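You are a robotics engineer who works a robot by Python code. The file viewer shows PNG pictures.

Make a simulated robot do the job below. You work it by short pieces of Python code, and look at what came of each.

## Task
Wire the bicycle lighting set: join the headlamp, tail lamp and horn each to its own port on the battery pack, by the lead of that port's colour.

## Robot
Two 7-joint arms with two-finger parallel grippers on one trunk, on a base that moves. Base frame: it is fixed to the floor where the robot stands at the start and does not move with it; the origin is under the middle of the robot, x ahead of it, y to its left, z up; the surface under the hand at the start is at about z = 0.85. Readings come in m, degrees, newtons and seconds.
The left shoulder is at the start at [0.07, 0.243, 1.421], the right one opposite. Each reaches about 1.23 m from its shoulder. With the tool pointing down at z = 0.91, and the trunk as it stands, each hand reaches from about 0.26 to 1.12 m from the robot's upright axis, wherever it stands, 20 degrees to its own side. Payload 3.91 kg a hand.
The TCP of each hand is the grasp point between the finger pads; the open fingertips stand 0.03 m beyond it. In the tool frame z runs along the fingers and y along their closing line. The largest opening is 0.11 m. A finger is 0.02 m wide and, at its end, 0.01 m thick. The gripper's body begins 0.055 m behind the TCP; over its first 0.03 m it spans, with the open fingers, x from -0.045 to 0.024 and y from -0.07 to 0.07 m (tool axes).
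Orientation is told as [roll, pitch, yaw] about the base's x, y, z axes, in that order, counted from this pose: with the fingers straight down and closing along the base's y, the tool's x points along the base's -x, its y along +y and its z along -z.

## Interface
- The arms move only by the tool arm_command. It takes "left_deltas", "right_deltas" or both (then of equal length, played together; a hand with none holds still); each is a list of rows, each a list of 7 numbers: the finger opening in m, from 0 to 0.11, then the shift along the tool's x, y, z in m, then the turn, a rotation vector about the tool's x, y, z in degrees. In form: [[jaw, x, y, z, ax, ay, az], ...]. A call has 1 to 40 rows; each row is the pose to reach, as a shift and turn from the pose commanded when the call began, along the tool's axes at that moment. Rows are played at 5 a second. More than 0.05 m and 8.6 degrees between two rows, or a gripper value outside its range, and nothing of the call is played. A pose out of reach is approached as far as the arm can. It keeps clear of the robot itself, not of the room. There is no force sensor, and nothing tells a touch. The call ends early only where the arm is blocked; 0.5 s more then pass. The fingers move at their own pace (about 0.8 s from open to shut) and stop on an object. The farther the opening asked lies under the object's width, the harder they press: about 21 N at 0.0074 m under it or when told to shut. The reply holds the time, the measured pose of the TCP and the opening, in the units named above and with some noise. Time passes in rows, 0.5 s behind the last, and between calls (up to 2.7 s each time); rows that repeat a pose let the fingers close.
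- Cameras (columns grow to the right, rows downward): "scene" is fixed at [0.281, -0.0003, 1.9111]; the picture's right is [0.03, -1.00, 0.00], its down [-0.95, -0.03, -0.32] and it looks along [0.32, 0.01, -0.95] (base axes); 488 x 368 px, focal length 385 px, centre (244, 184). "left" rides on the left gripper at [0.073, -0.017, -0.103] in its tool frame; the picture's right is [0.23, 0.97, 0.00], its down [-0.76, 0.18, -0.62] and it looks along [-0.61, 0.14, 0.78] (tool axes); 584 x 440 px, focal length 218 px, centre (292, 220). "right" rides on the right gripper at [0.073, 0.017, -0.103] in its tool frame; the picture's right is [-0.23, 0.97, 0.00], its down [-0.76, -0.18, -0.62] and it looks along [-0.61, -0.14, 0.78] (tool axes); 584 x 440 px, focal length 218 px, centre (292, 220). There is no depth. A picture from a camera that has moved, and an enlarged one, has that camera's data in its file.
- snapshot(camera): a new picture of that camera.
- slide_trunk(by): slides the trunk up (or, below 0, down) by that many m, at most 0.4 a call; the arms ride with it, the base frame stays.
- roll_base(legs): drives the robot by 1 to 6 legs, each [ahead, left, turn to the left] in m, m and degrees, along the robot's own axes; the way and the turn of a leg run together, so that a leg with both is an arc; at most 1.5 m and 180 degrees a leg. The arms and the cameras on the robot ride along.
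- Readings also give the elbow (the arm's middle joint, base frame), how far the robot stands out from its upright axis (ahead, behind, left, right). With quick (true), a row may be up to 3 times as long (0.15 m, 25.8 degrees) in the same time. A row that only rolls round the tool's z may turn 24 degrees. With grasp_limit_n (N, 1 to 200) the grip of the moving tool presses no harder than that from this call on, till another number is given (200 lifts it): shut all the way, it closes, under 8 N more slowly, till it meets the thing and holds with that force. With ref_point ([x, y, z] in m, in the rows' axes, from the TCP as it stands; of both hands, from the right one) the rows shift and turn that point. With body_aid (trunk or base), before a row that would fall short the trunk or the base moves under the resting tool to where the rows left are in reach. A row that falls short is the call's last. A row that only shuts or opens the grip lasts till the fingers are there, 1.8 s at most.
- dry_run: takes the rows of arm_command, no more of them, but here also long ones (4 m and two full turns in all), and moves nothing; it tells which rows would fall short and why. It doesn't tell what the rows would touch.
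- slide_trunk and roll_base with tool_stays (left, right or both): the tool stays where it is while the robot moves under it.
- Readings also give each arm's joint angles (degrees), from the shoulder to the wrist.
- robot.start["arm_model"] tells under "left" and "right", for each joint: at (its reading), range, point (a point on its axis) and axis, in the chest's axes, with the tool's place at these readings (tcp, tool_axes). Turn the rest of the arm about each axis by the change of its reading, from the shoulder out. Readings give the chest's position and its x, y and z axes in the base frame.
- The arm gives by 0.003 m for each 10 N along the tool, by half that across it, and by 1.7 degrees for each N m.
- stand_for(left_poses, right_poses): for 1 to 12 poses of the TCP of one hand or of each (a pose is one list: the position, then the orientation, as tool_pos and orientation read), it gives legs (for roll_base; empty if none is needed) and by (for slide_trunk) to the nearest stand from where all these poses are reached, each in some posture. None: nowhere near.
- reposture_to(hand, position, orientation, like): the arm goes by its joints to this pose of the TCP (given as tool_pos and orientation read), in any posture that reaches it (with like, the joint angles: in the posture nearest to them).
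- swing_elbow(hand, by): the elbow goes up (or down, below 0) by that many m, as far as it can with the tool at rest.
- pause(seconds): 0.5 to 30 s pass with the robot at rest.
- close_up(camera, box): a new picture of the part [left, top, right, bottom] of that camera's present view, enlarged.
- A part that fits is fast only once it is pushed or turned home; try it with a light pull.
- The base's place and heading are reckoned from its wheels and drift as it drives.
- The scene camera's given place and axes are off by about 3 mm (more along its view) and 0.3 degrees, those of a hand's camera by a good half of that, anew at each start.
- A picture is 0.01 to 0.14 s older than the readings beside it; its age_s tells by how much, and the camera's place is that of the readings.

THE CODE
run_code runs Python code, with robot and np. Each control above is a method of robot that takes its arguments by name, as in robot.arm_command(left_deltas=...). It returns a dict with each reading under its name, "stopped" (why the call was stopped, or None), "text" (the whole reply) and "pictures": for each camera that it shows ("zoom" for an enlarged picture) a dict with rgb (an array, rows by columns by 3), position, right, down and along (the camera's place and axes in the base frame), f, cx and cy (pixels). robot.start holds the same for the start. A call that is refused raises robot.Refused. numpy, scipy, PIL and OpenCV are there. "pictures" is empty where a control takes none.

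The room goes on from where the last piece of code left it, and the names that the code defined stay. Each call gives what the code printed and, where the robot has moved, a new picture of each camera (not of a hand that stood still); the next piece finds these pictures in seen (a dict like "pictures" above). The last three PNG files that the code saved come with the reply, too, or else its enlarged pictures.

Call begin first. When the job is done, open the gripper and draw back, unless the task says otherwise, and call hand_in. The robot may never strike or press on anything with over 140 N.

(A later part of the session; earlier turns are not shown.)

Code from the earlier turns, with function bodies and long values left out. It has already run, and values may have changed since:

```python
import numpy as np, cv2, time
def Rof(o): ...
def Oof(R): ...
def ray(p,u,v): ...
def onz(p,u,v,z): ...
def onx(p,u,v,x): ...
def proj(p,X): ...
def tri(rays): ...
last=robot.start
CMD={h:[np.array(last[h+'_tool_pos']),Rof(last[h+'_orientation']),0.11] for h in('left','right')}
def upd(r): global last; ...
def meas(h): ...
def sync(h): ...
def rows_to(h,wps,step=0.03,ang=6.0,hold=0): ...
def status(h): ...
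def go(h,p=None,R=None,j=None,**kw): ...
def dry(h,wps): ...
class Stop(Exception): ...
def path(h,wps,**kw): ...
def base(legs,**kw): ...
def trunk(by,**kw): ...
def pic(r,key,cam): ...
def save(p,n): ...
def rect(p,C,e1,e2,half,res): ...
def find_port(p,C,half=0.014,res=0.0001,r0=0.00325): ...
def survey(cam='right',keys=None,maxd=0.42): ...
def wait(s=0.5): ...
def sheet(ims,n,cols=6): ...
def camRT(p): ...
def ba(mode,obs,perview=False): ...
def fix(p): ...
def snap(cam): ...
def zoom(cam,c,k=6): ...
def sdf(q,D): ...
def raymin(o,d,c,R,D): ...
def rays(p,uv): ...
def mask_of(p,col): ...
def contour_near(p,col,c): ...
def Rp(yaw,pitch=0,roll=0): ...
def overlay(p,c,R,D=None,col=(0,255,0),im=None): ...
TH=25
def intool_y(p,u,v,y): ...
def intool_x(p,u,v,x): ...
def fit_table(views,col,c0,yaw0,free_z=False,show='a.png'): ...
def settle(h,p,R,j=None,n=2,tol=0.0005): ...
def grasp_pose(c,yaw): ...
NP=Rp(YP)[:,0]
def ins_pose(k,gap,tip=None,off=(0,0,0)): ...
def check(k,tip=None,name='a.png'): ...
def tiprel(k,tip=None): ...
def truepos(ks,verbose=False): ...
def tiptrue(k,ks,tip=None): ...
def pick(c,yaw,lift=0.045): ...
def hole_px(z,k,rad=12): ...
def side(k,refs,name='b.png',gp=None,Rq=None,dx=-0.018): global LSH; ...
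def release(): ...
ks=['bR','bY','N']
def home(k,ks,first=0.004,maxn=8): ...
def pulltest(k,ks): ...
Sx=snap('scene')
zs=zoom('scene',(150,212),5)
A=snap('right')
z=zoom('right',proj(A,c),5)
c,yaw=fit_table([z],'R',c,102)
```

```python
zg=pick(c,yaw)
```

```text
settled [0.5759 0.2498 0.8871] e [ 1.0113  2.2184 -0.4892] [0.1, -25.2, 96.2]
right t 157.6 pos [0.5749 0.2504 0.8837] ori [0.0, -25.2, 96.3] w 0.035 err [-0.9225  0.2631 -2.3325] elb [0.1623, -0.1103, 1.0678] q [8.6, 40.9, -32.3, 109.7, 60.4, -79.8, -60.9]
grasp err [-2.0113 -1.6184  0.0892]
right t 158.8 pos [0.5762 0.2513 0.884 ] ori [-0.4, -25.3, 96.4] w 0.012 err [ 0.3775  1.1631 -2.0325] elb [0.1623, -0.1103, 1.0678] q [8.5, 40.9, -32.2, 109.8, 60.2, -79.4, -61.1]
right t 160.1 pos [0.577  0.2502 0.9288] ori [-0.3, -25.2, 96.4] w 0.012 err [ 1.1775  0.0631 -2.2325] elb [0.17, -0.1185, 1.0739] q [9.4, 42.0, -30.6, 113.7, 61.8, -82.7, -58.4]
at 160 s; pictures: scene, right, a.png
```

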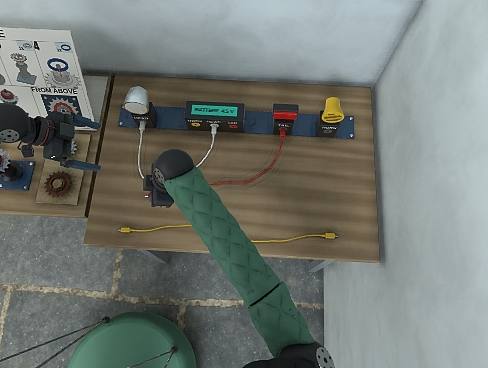

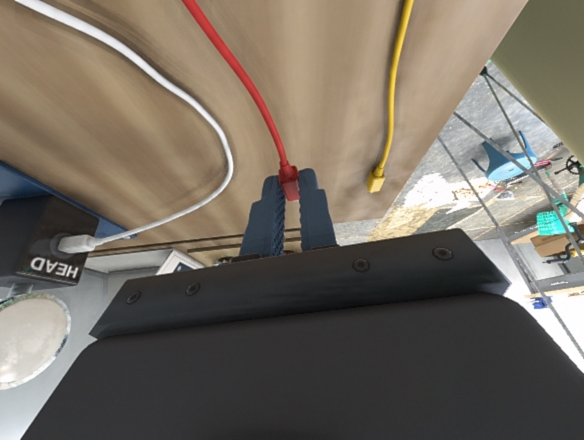

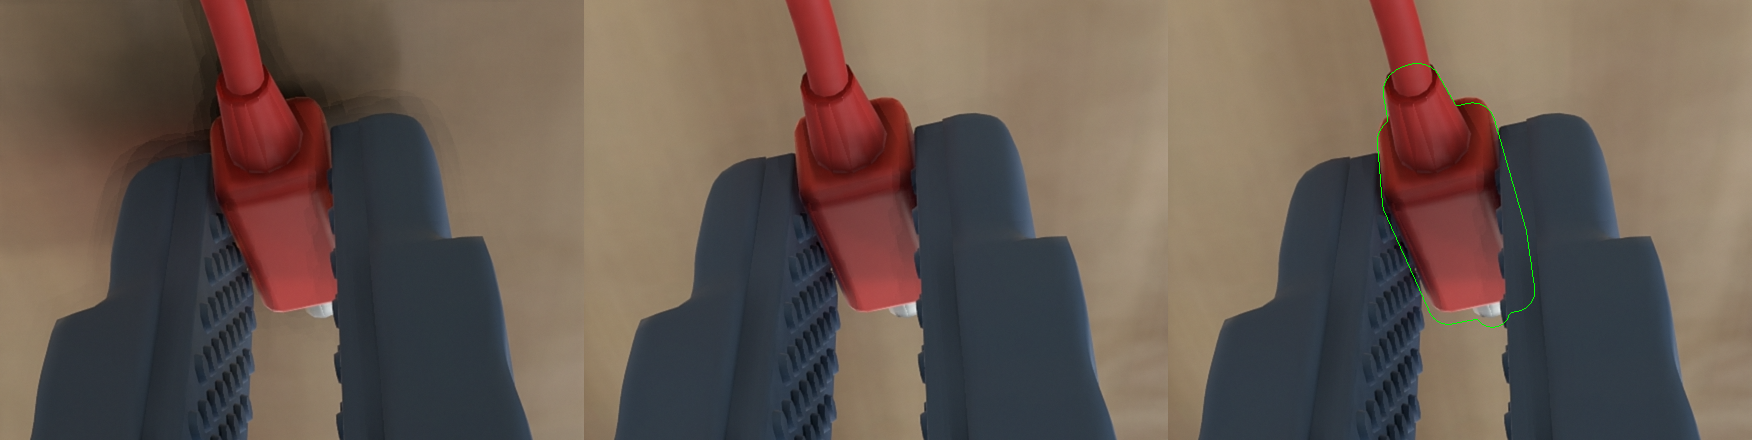

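```python
go('right',[0.60,0.17,0.94],Rof([0,-TH,50]),step=0.015,ang=5)
go('right',[0.67,0.065,0.94],Rof([0,-TH,10]),step=0.015,ang=5)
p,R=ins_pose('bR',0.02,off=(0,0,0.005))
go('right',p,R,step=0.012,ang=5,hold=2)
go('left',[0.67,0.36,1.0],Rof([0,-40,-80]),hold=3)
zl2=side('bR',['bR'],dx=-0.03)
ks=['bY','T','N']
tiptrue('bR',ks)
```

```text
right t 162.5 pos [0.6003 0.1702 0.9375] ori [0.2, -25.0, 50.1] w 0.012 err [ 0.3  0.2 -2.5] elb [0.0964, -0.1146, 1.065] q [-1.0, 40.8, -16.6, 116.9, 47.7, -75.5, -21.0]
right t 164.8 pos [0.6696 0.0653 0.9379] ori [0.1, -24.9, 9.7] w 0.0121 err [-0.4  0.3 -2.1] elb [0.1035, -0.0688, 1.0289] q [-0.2, 34.1, -6.6, 110.6, 31.7, -78.0, 7.2]
right t 166.7 pos [0.7423 0.0533 0.9276] ori [0.4, -24.7, -1.5] w 0.012 err [ 0.1819  0.0785 -0.9786] elb [0.169, -0.0329, 1.0184] q [7.7, 29.6, -7.9, 101.6, 25.4, -79.1, 14.0]
left t 168.0 pos [0.6711 0.3591 1.0019] ori [0.1, -39.7, -80.1] w 0.11 err [ 1.1 -0.9  1.9] elb [0.4146, 0.9248, 1.1225] q [42.2, 26.8, -67.6, 104.3, 58.7, -57.7, -16.1]
  ref bR [3.3 1.2] rms 0.78 r 3.21
  tip true [-20.67   2.16   2.75] (n=2) read [-20.17   0.53   4.16] cmd [-20.  -0.   5.] [0.3, -24.9, -1.4]
at 168 s; pictures: scene, right, left, b.png
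```

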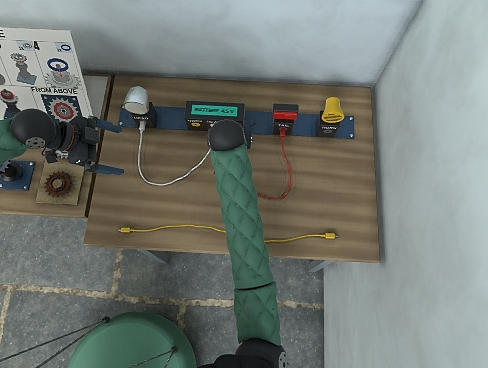

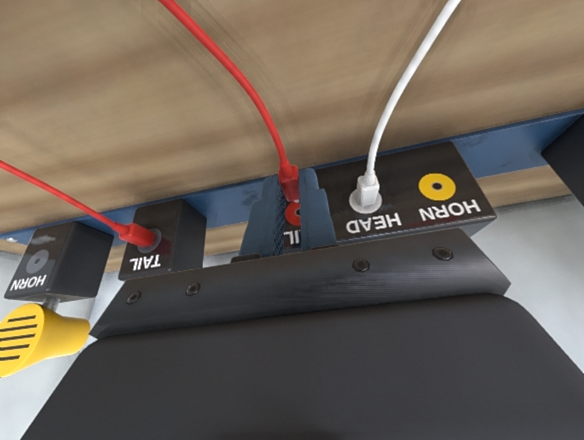

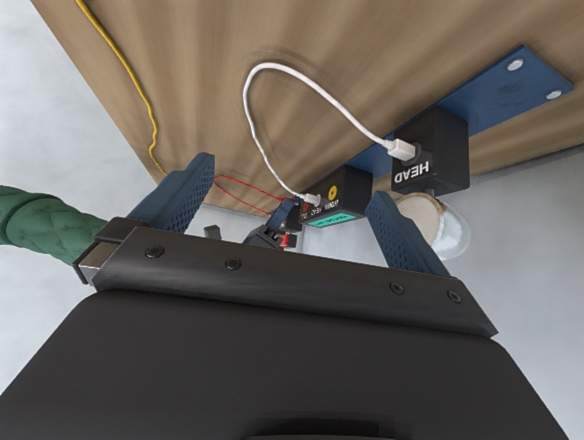

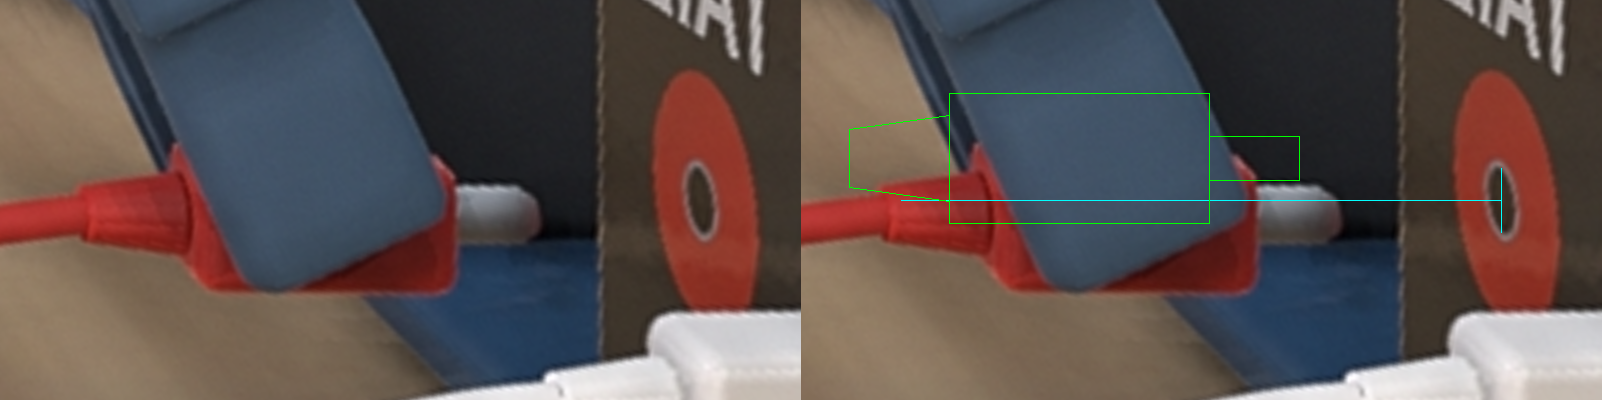

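```python
go('right',CMD['right'][0]+NP*0.0135+[0,-0.0012,0.0009],step=0.005,hold=3)
zl2=side('bR',['bR'],dx=-0.02)
tiptrue('bR',ks)
seenP=check('bR')
```

```text
right t 169.3 pos [0.7559 0.0523 0.928 ] ori [0.4, -24.8, -1.5] w 0.012 err [ 0.2857  0.5966 -1.4786] elb [0.1834, -0.0306, 1.0229] q [9.2, 29.4, -8.3, 100.0, 25.5, -79.0, 13.6]
  ref bR [ 0.1 -0.5] rms 0.85 r 3.23
  tip true [-6.83 -0.04  3.93] (n=2) read [-6.28 -0.44  4.31] cmd [-6.47 -1.2   5.9 ] [0.4, -24.8, -1.5]
tip rel port: ahead -6.28 left -0.44 up 4.31
disc seen off prediction: left 0.11 up 0.91  (n=24)
at 169 s; pictures: scene, right, b.png, a.png
```

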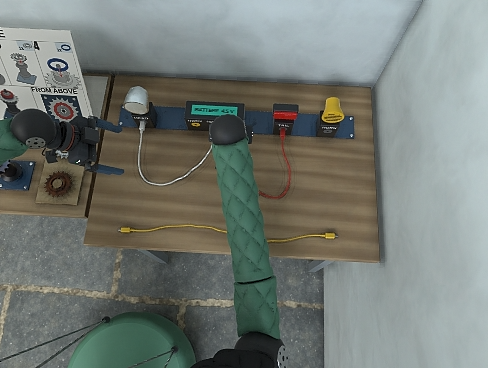

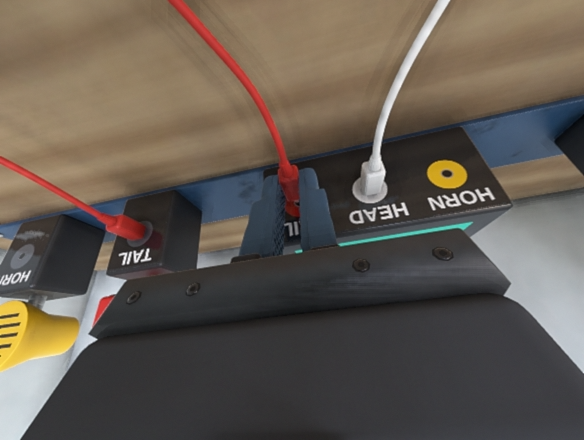

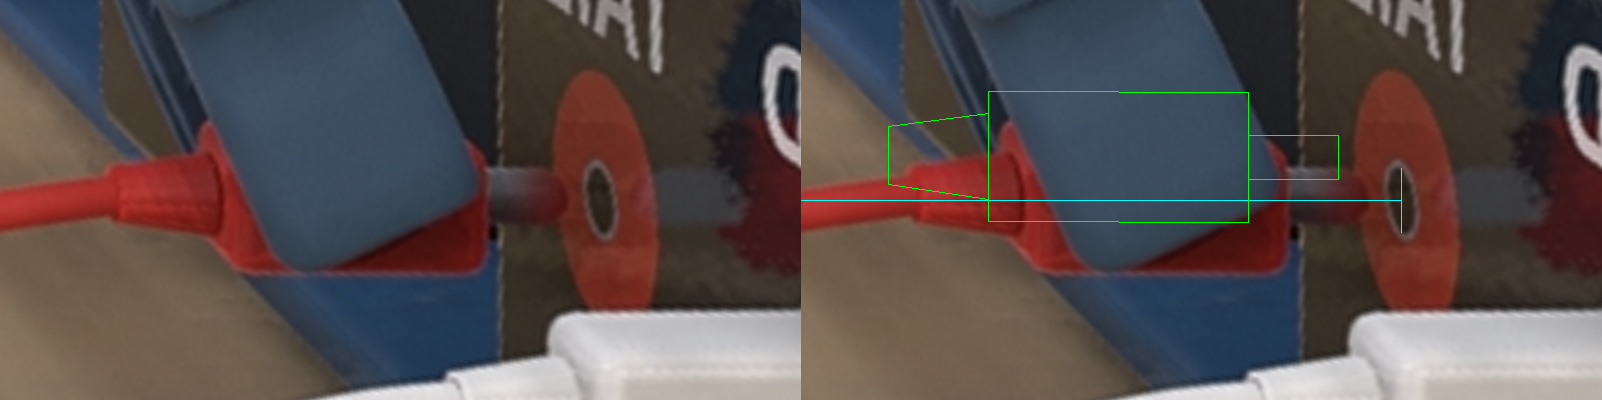

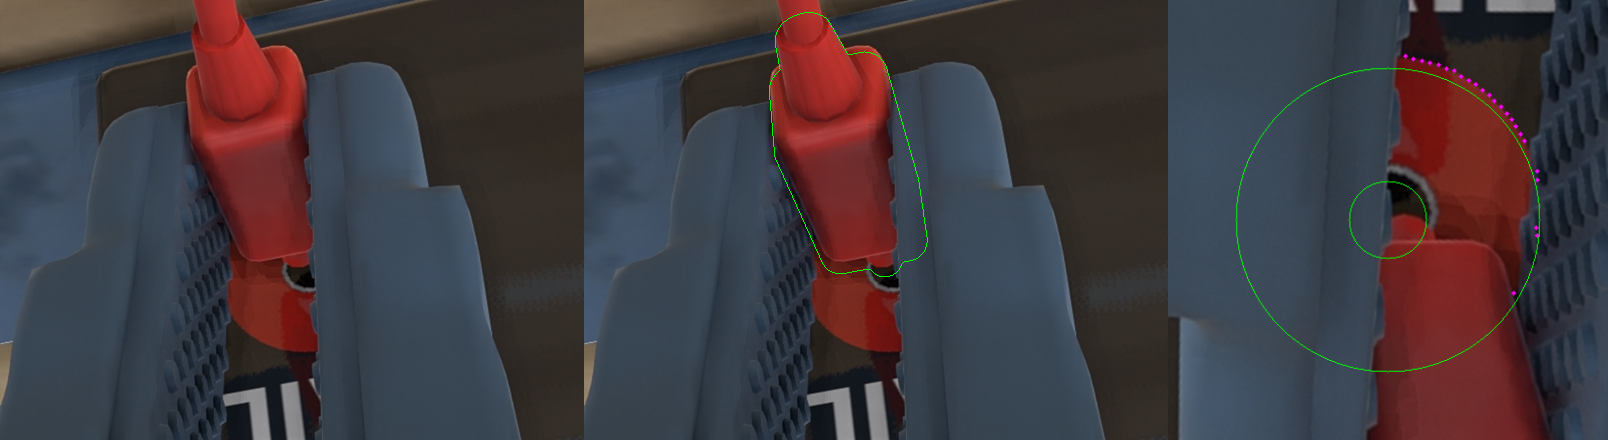

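```python
go('right',CMD['right'][0]+NP*0.0015+[0,0.0009,-0.0002],step=0.002,hold=1,quiet=True); tiptrue('bR',ks)
go('right',CMD['right'][0]+NP*0.005,step=0.0015,hold=1,quiet=True); tiptrue('bR',ks)
zl2=side('bR',[],dx=-0.02)
seenP=check('bR')
```

```text
tip true [-5.31  0.48  3.8 ] (n=2) read [-4.73 -0.1   3.45] cmd [-4.99 -0.3   5.7 ] [0.4, -24.7, -1.5]
  tip true [-1.53  0.55  3.61] (n=2) read [-0.75 -0.87  4.09] cmd [ 0.01 -0.3   5.7 ] [0.3, -24.6, -1.5]
tip rel port: ahead -0.75 left -0.87 up 4.09
disc seen off prediction: left -0.98 up 1.10  (n=18)
at 171 s; pictures: scene, right, b.png, a.png
```

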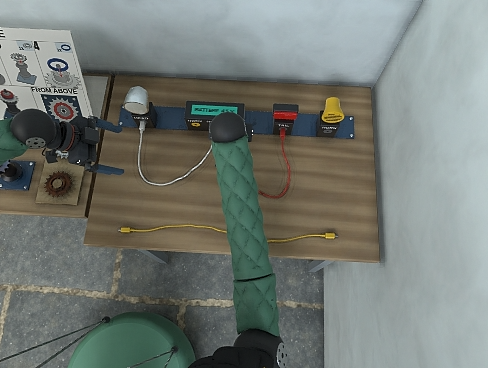

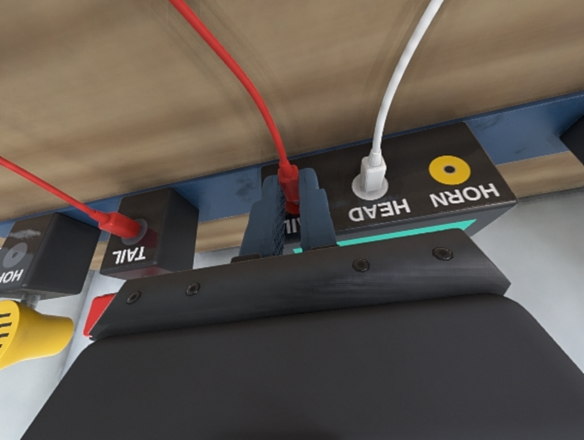

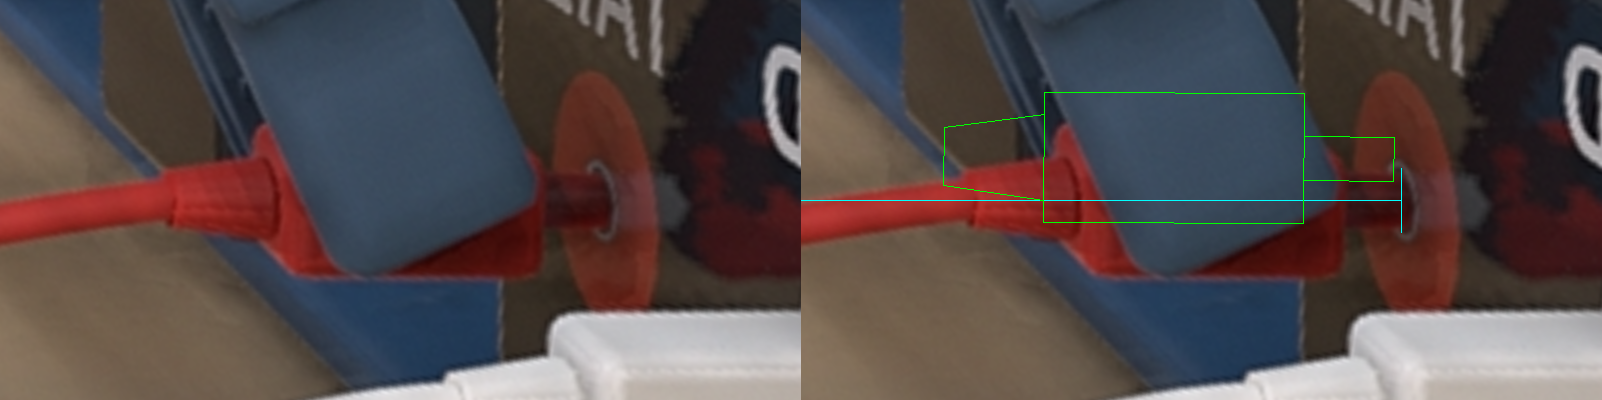

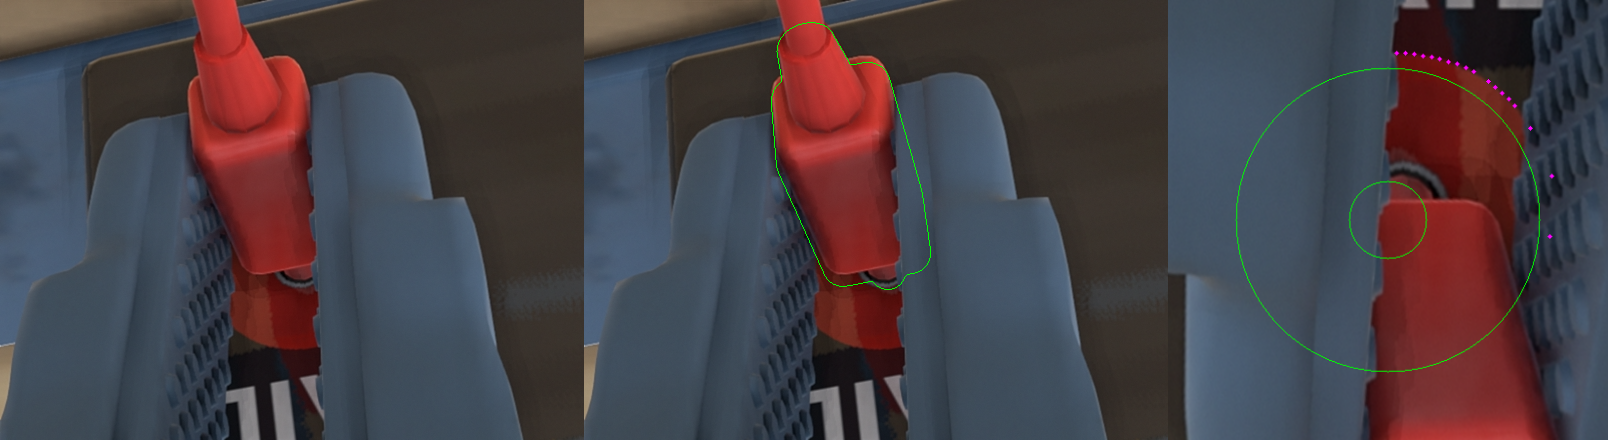

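```python
a,b=home('bR',ks)
zl2=side('bR',[],dx=-0.02)
```

```text
tip true [-1.53  0.55  3.61] (n=2) read [-0.75 -0.87  4.09] cmd [ 0.01 -0.3   5.7 ] [0.3, -24.6, -1.5]
  tip true [0.8  0.58 3.6 ] (n=2) read [ 2.76 -0.48  3.08] cmd [ 4.01 -0.3   5.7 ] [0.3, -24.4, -1.5]
  tip true [2.01 0.55 3.64] (n=2) read [ 2.58 -0.58  4.57] cmd [ 6.51 -0.3   5.7 ] [0.3, -24.2, -1.5]
  tip true [5.14 0.6  3.58] (n=1) read [ 5.83 -0.75  3.22] cmd [ 8.01 -0.3   5.7 ] [0.4, -24.3, -1.5]
  tip true [ 5.39 -0.14  4.26] (n=1) read [ 6.06 -1.24  4.11] cmd [10.51 -0.3   5.7 ] [0.4, -24.1, -1.5]
  tip true [ 5.38 -0.05  4.28] (n=1) read [ 6.16 -1.34  4.11] cmd [11.71 -0.3   5.7 ] [0.4, -24.1, -1.5]
at 174 s; pictures: scene, right, b.png
```

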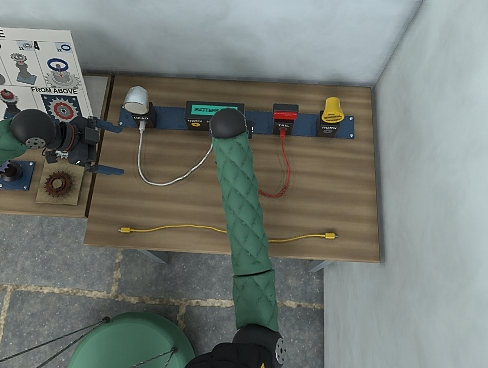

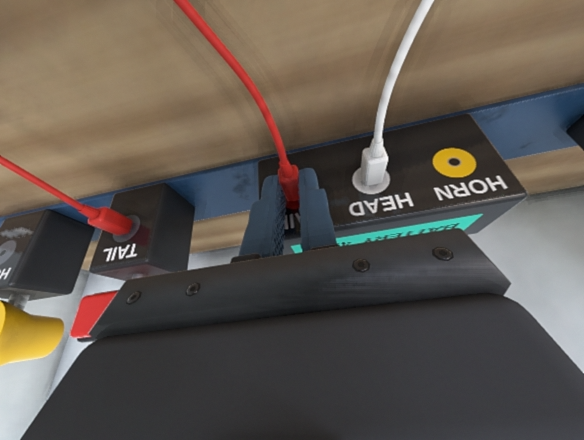

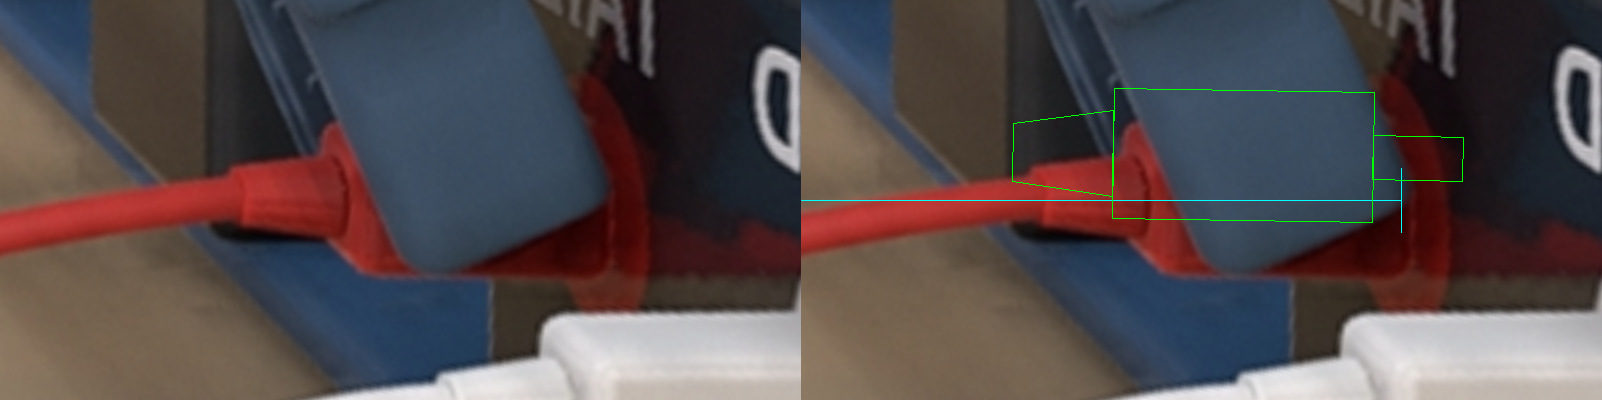

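```python
if pulltest('bR',ks): release()
zl2=side('bR',[],dx=-0.02)
Sx=snap('scene'); zs=zoom('scene',(310,215),5); save(zs,'a.png')
```

```text
tip true [ 5.38 -0.06  4.28] (n=1) read [ 6.16 -1.34  4.11] cmd [11.71 -0.3   5.7 ] [0.4, -24.1, -1.5]
  tip true [6.11 0.6  3.6 ] (n=1) read [6.45 0.05 3.55] cmd [ 3.08 -0.3   5.7 ] [0.4, -25.4, -1.5]
held True
  tip true [5.85 0.61 3.62] (n=1) read [6.15 0.11 3.57] cmd [ 6.28 -0.3   5.7 ] [0.4, -24.9, -1.4]
right t 177.9 pos [0.7685 0.0528 0.9264] ori [0.4, -24.8, -1.4] w 0.0318 err [ 0.1161  0.4975 -2.8786] elb [0.1947, -0.0276, 1.0209] q [10.7, 29.0, -8.8, 98.3, 25.4, -78.8, 13.2]
right t 179.5 pos [0.7443 0.0526 0.9825] ori [0.4, -24.8, -1.4] w 0.0318 err [ 1.2661 -0.2999 -1.157 ] elb [0.1841, -0.0428, 1.0223] q [9.5, 30.5, -6.5, 105.6, 26.8, -84.8, 14.6]
at 179 s; pictures: scene, right, b.png, a.png
```

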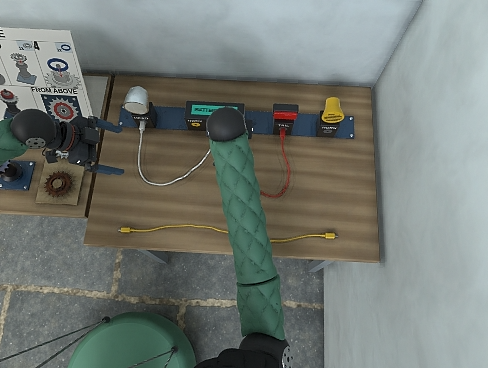

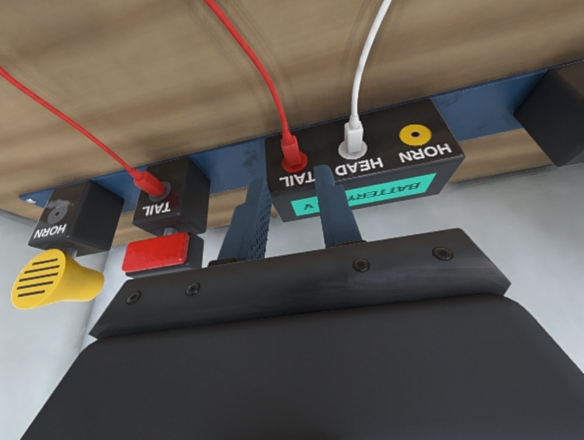

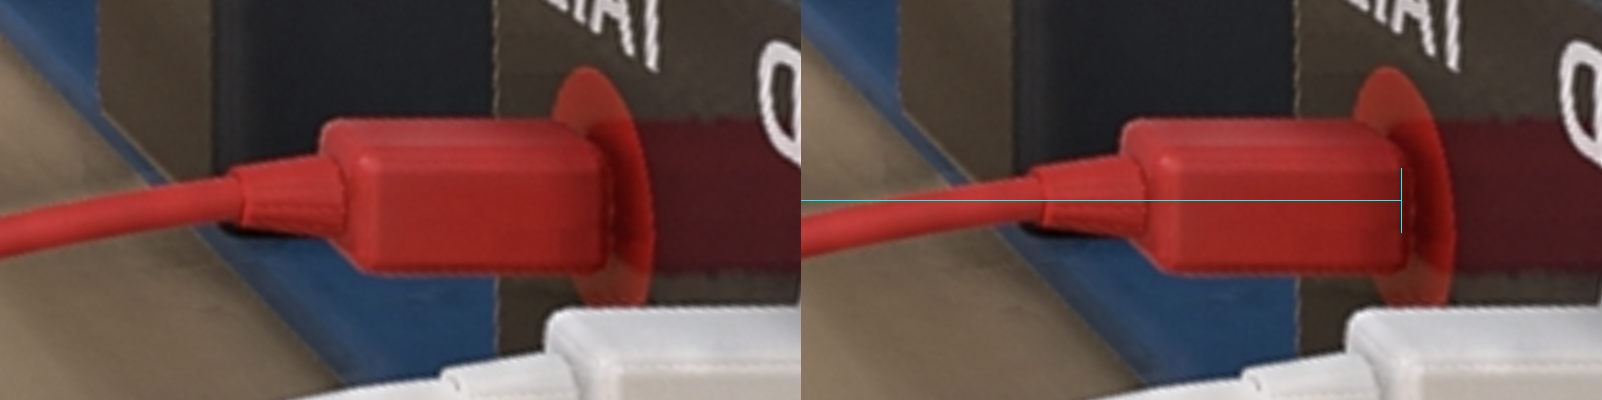

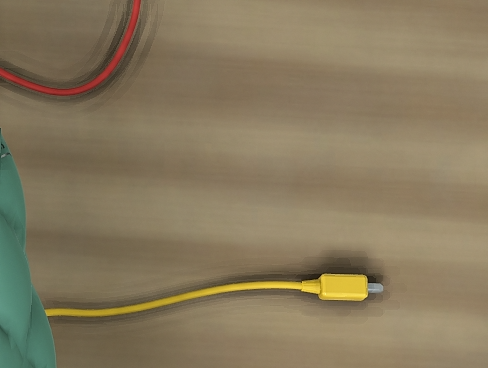

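```python
c=onz(zs,343,287,0.8605)+np.array([-0.002,0.006,0]); print(c)
go('right',[0.63,-0.04,0.98],Rof([0,-25,-40]),0.04); print(last['stands out'])
go('right',[0.54,-0.14,0.96],Rof([0,-25,-70]),0.04); print(last['stands out'])
assert last['stands out'][3]<0.78
go('right',[c[0],c[1]+0.008,0.935],Rof([0,-25,-90]),0.04,hold=2); print(last['stands out'])
A=snap('right'); z=zoom('right',proj(A,c),5)
c,yaw=fit_table([z],'Y',c,-90)
```

```text
[ 0.4897 -0.2241  0.8605]
right t 181.3 pos [ 0.6302 -0.0399  0.9769] ori [0.4, -24.9, -40.3] w 0.0399 err [ 0.2  0.1 -3.1] elb [0.0843, -0.0125, 0.9964] q [-2.4, 26.3, 6.5, 114.4, 11.3, -93.5, 41.9]
[0.741, 0.27, 0.541, 0.569]
right t 182.8 pos [ 0.5404 -0.1399  0.9572] ori [0.1, -25.0, -70.2] w 0.0399 err [ 0.4  0.1 -2.8] elb [0.0333, 0.0151, 0.9857] q [-8.3, 22.3, 18.7, 114.2, 3.2, -98.1, 57.3]
[0.74, 0.27, 0.54, 0.641]
right t 184.1 pos [ 0.4904 -0.216   0.9315] ori [0.1, -24.6, -90.0] w 0.0399 err [ 0.71    0.0653 -3.5   ] elb [0.0252, 0.0265, 0.9797] q [-8.7, 20.2, 27.0, 109.3, -0.5, -99.7, 66.4]
[0.741, 0.27, 0.54, 0.709]
plug [ 0.4911 -0.2239  0.8604] yaw -90.0 roll -2.5 rms 0.38 n 166
at 184 s; pictures: scene, right, a.png
```

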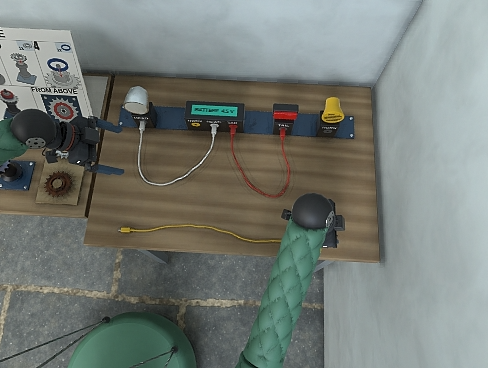

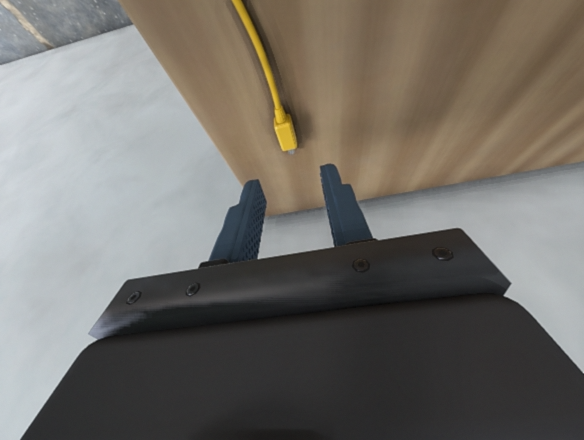

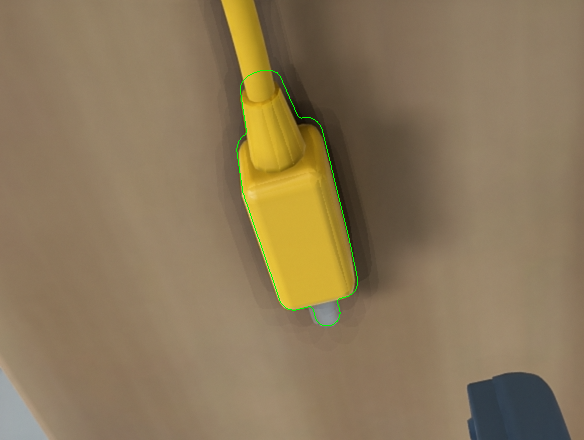

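```python
ZT=0.8525
c,yaw=fit_table([z],'Y',c,-90,show=None)
zg=pick(c,yaw)
```

```text
plug [ 0.4909 -0.2253  0.8589] yaw -89.8 roll -1.4 rms 0.33 n 165
settled [ 0.4903 -0.2141  0.8823] e [ 0.5404 -0.4062  2.8108] [-0.1, -25.3, -89.4]
right t 187.1 pos [ 0.4907 -0.2143  0.8823] ori [-0.1, -25.3, -89.4] w 0.0349 err [ 1.1191  0.8123 -3.8325] elb [0.0215, 0.0383, 0.9756] q [-9.4, 18.7, 25.7, 105.3, -2.3, -94.1, 67.0]
grasp err [-0.1404  0.2062  0.1892]
right t 188.3 pos [ 0.4906 -0.2142  0.8825] ori [-0.2, -25.1, -89.5] w 0.0121 err [ 1.0191  0.9123 -3.6325] elb [0.0215, 0.0383, 0.9756] q [-9.4, 18.8, 25.7, 105.3, -2.3, -94.2, 67.0]
right t 189.5 pos [ 0.4902 -0.2141  0.9294] ori [-0.2, -25.1, -89.5] w 0.0121 err [ 0.6191  1.0123 -1.7325] elb [0.022, 0.0289, 0.9789] q [-8.8, 20.0, 26.6, 109.1, -1.2, -99.0, 66.1]
at 190 s; pictures: scene, right, a.png
```

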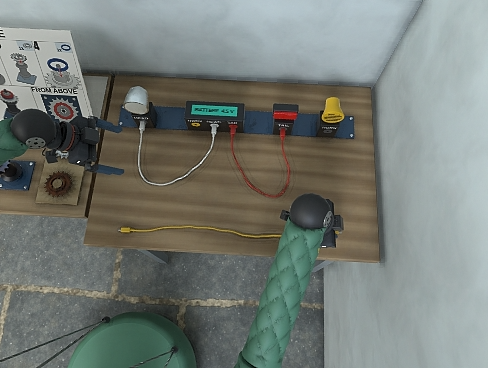

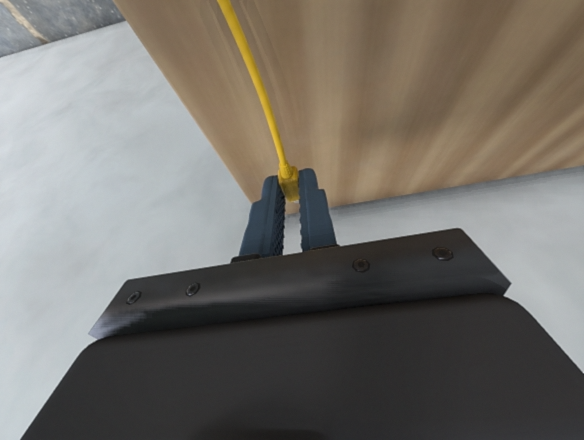

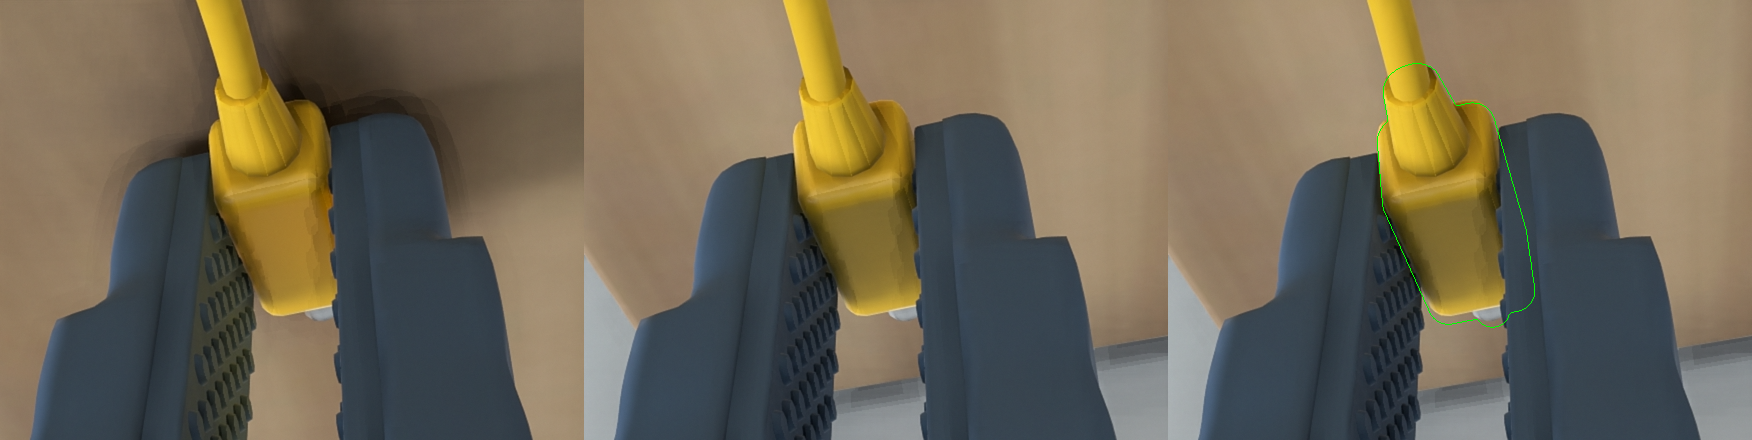

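```python
go('right',[0.56,-0.255,0.93],Rof([0,-TH,-70]),step=0.015,ang=5); print(last['stands out'])
assert last['stands out'][3]<0.82
go('right',[0.66,-0.245,0.93],Rof([0,-TH,-35]),step=0.015,ang=5); print(last['stands out'])
assert last['stands out'][3]<0.82
p,R=ins_pose('N',0.02,off=(0,0,0.005))
go('right',p,R,step=0.012,ang=5,hold=2); print(last['stands out'])
go('left',[0.66,0.10,1.01],Rof([0,-40,-80]),hold=3)
zl2=side('N',['N'],dx=-0.03)
```

```text
right t 191.2 pos [ 0.5599 -0.255   0.9265] ori [0.0, -24.9, -69.7] w 0.0121 err [-0.1  0.  -3.5] elb [0.0548, -0.0316, 1.0043] q [-5.6, 27.1, 23.2, 101.5, 8.0, -89.9, 51.9]
[0.741, 0.27, 0.54, 0.751]
right t 193.2 pos [ 0.6604 -0.2442  0.926 ] ori [0.0, -25.1, -35.2] w 0.0121 err [ 0.4  0.8 -4. ] elb [0.1022, -0.0905, 1.0429] q [-0.6, 35.1, 14.4, 93.6, 24.0, -77.4, 25.5]
[0.741, 0.27, 0.541, 0.76]
right t 195.0 pos [ 0.7363 -0.2217  0.9248] ori [0.0, -25.2, -1.5] w 0.0121 err [ 0.8572 -0.1932 -3.1101] elb [0.1549, -0.1246, 1.0811] q [6.8, 40.8, 5.2, 84.6, 42.3, -70.6, -6.4]
[0.758, 0.27, 0.541, 0.748]
left t 197.5 pos [0.6605 0.0995 1.0112] ori [0.1, -39.6, -80.1] w 0.11 err [ 0.5 -0.5  1.2] elb [0.4662, 0.6977, 1.1134] q [45.7, 1.7, -71.9, 86.6, 48.5, -59.4, -7.5]
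  ref N [-1.7  2.3] rms 1.25 r 3.18
at 198 s; pictures: scene, right, left, b.png
```

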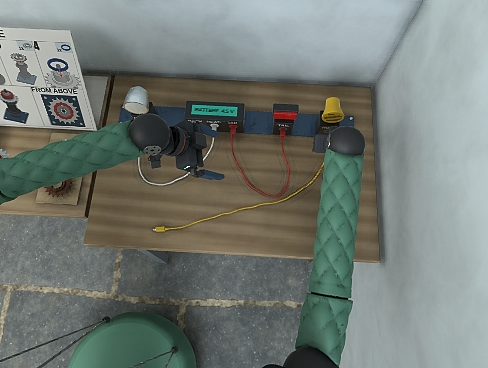

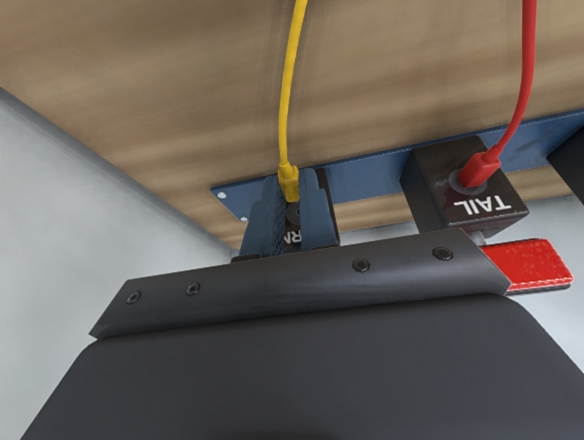

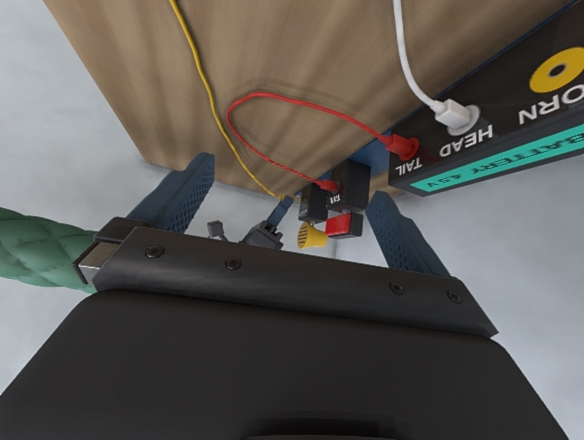

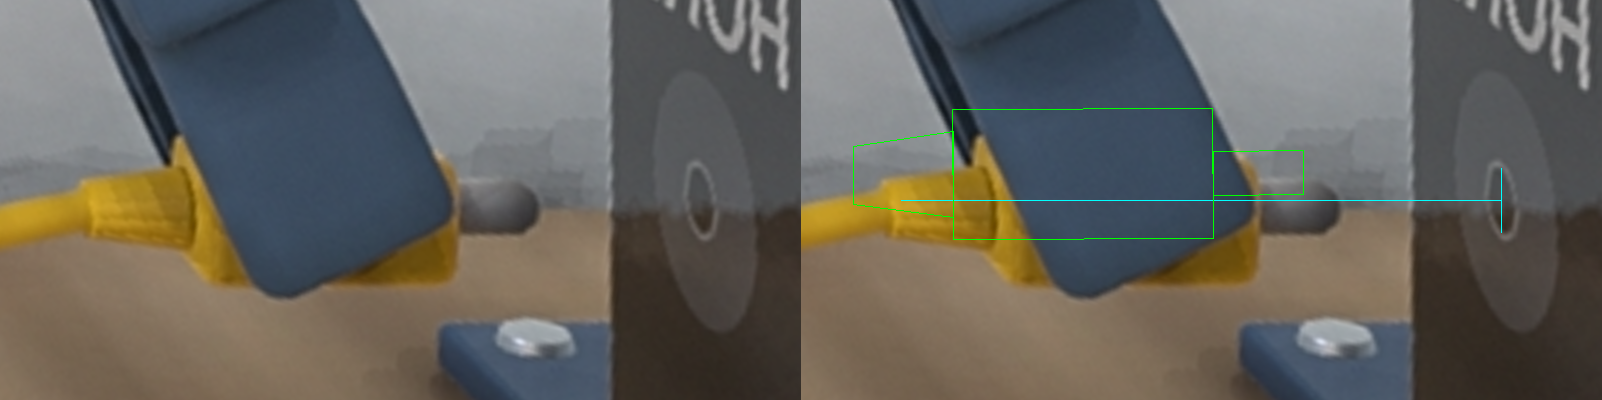

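```python
go('right',CMD['right'][0]+NP*0.013+[0,0,0.0004],step=0.005,hold=3)
zl2=side('N',['N'],dx=-0.02)
seenP=check('N')
```

```text
right t 198.8 pos [ 0.7485 -0.2214  0.9264] ori [0.0, -25.3, -1.5] w 0.0121 err [ 0.0609  0.4131 -1.9101] elb [0.1693, -0.1253, 1.0813] q [8.6, 40.5, 4.2, 83.4, 41.8, -70.7, -6.4]
  ref N [-2.3 -0.3] rms 1.41 r 3.22
tip rel port: ahead -6.83 left 0.33 up 3.66
disc seen off prediction: left -0.51 up 1.72  (n=23)
at 199 s; pictures: scene, right, b.png, a.png
```

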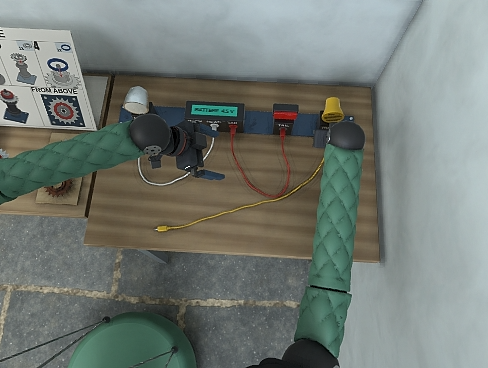

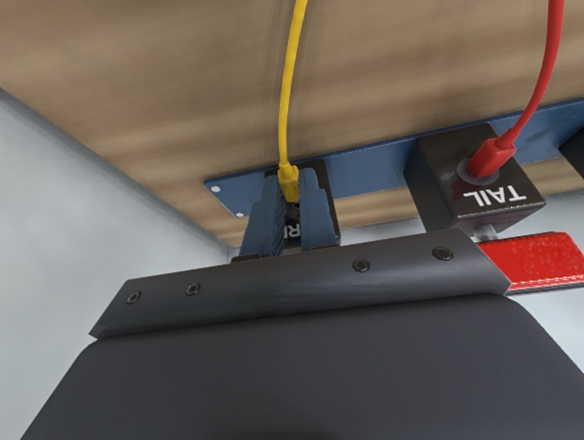

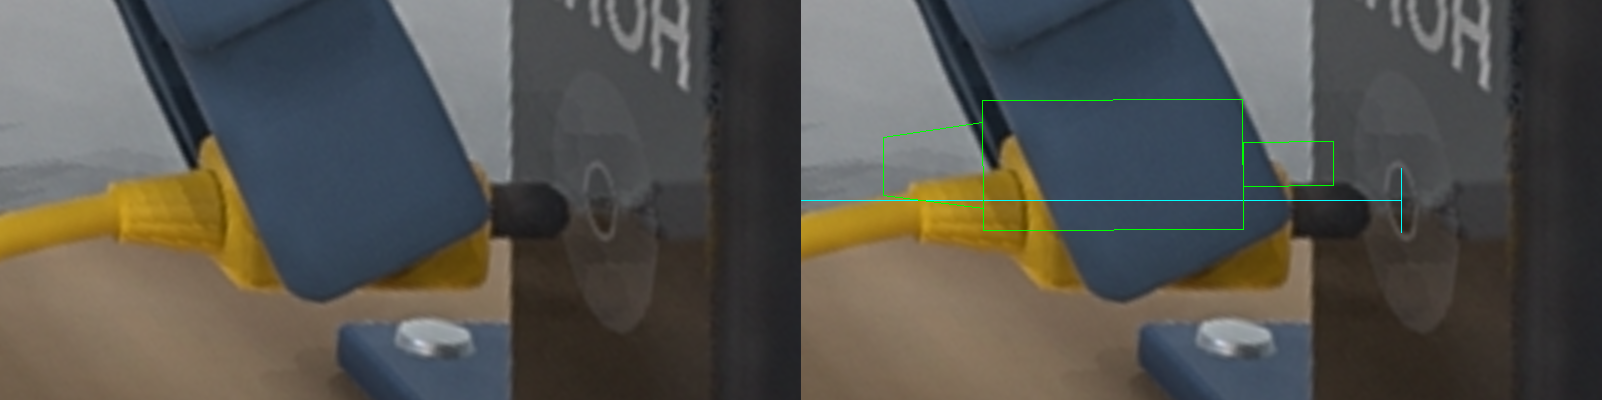

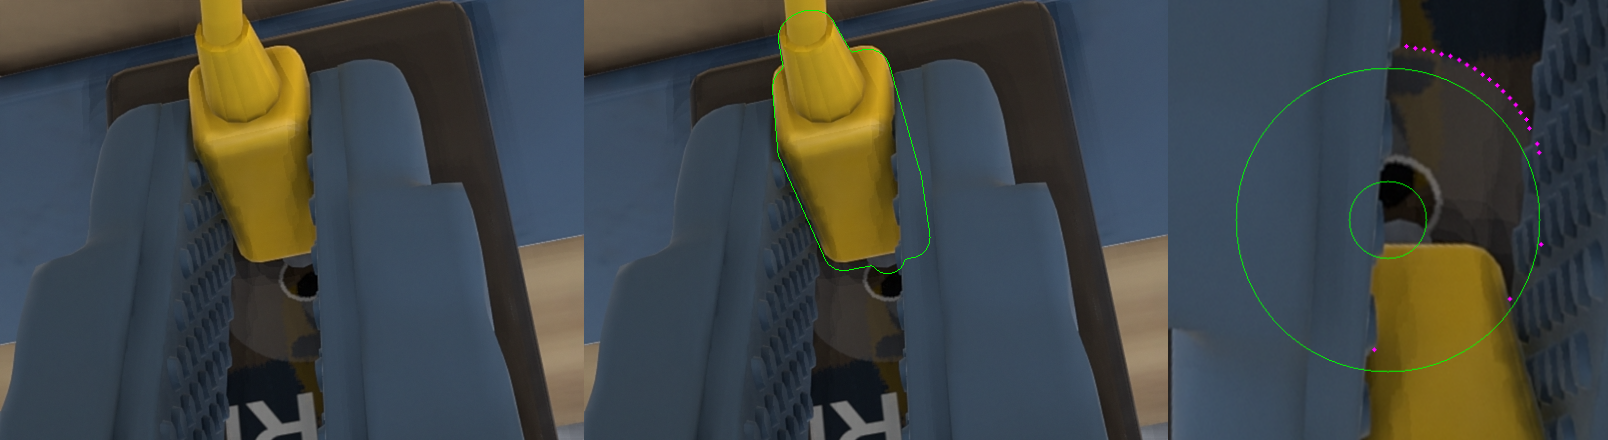

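```python
go('right',CMD['right'][0]+NP*0.0012+[0,0.0,0.0009],step=0.002,hold=2,quiet=True); tiprel('N')
zl2=side('N',['N'],dx=-0.02,name='c.png')
go('right',CMD['right'][0]+NP*0.005,step=0.0015,hold=1,quiet=True); tiprel('N')
zl2=side('N',[],dx=-0.02)
seenP=check('N')
```

```text
tip meas [-6.15  1.14  3.56] cmd [-5.8 -0.   6.3] [0.0, -25.3, -1.5] 0.0121
  ref N [-9.5 -3.2] rms 5.10 r 3.20
  tip meas [-0.45 -0.52  5.  ] cmd [-0.8 -0.   6.3] [0.0, -25.2, -1.5] 0.0121
tip rel port: ahead -0.45 left -0.52 up 5.00
disc seen off prediction: left -1.18 up 1.45  (n=9)
at 201 s; pictures: scene, right, c.png, b.png, a.png
```

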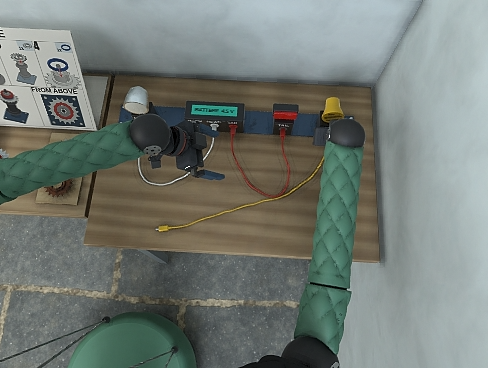

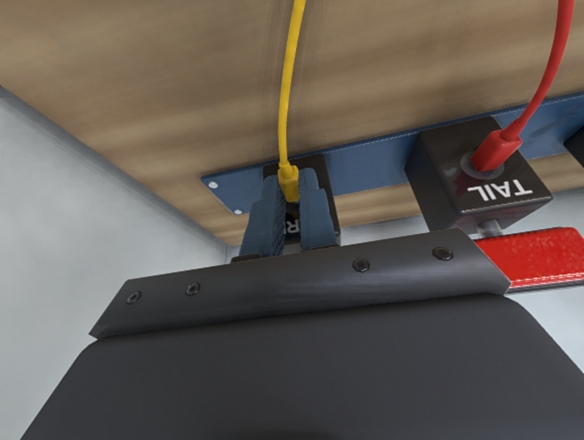

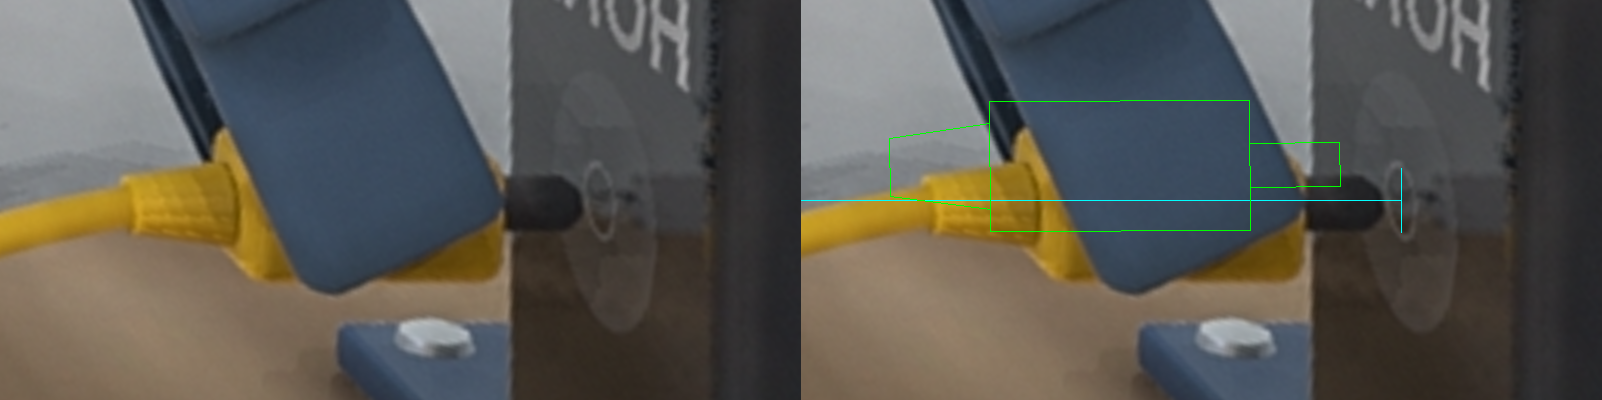

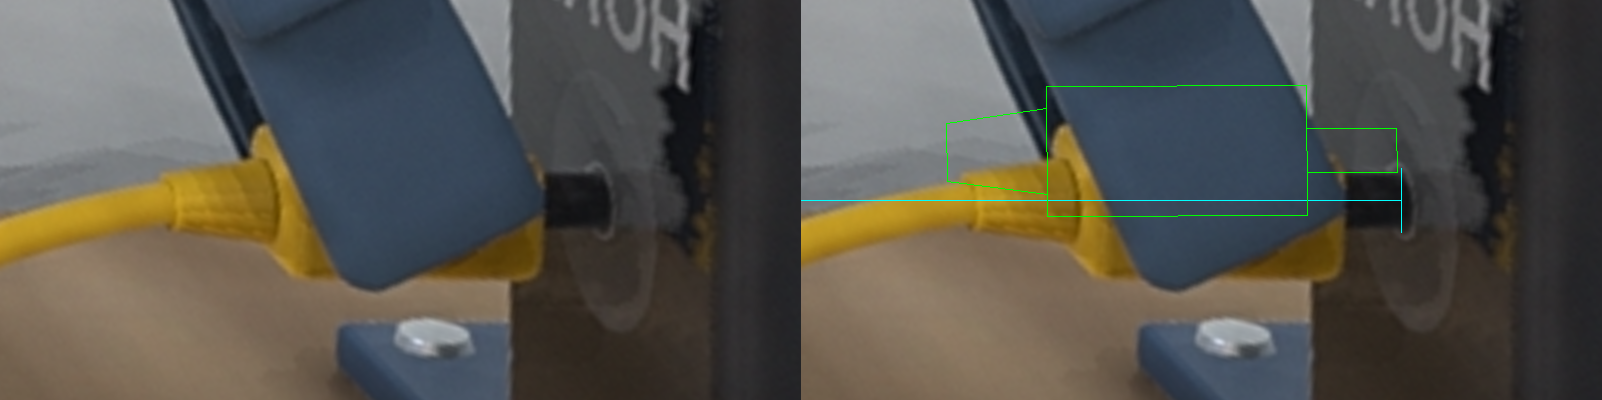

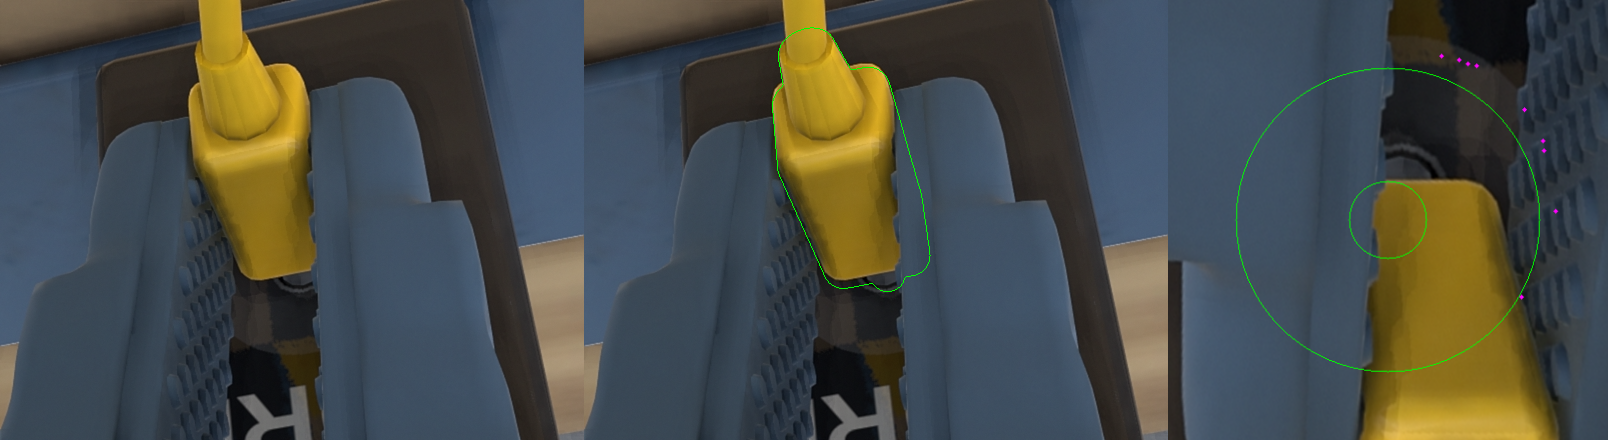

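```python
for d in (0.004,0.003,0.0025,0.0015,0.0015):
    go('right',CMD['right'][0]+NP*d,step=0.0015,hold=1,quiet=True); a,b=tiprel('N')
zl2=side('N',[],dx=-0.02)
```

```text
tip meas [ 1.43 -0.63  3.33] cmd [ 3.2 -0.   6.3] [0.0, -24.9, -1.6] 0.0121
  tip meas [ 2.81 -0.39  3.86] cmd [ 6.2 -0.   6.3] [0.0, -24.6, -1.6] 0.0121
  tip meas [ 6.74 -0.    3.92] cmd [ 8.7 -0.   6.3] [0.0, -24.7, -1.6] 0.0121
  tip meas [ 6.72 -0.1   3.95] cmd [10.2 -0.   6.3] [-0.1, -24.4, -1.5] 0.0121
  tip meas [6.74 0.02 3.83] cmd [11.7 -0.   6.3] [0.1, -24.2, -1.5] 0.0121
at 204 s; pictures: scene, right, b.png
```

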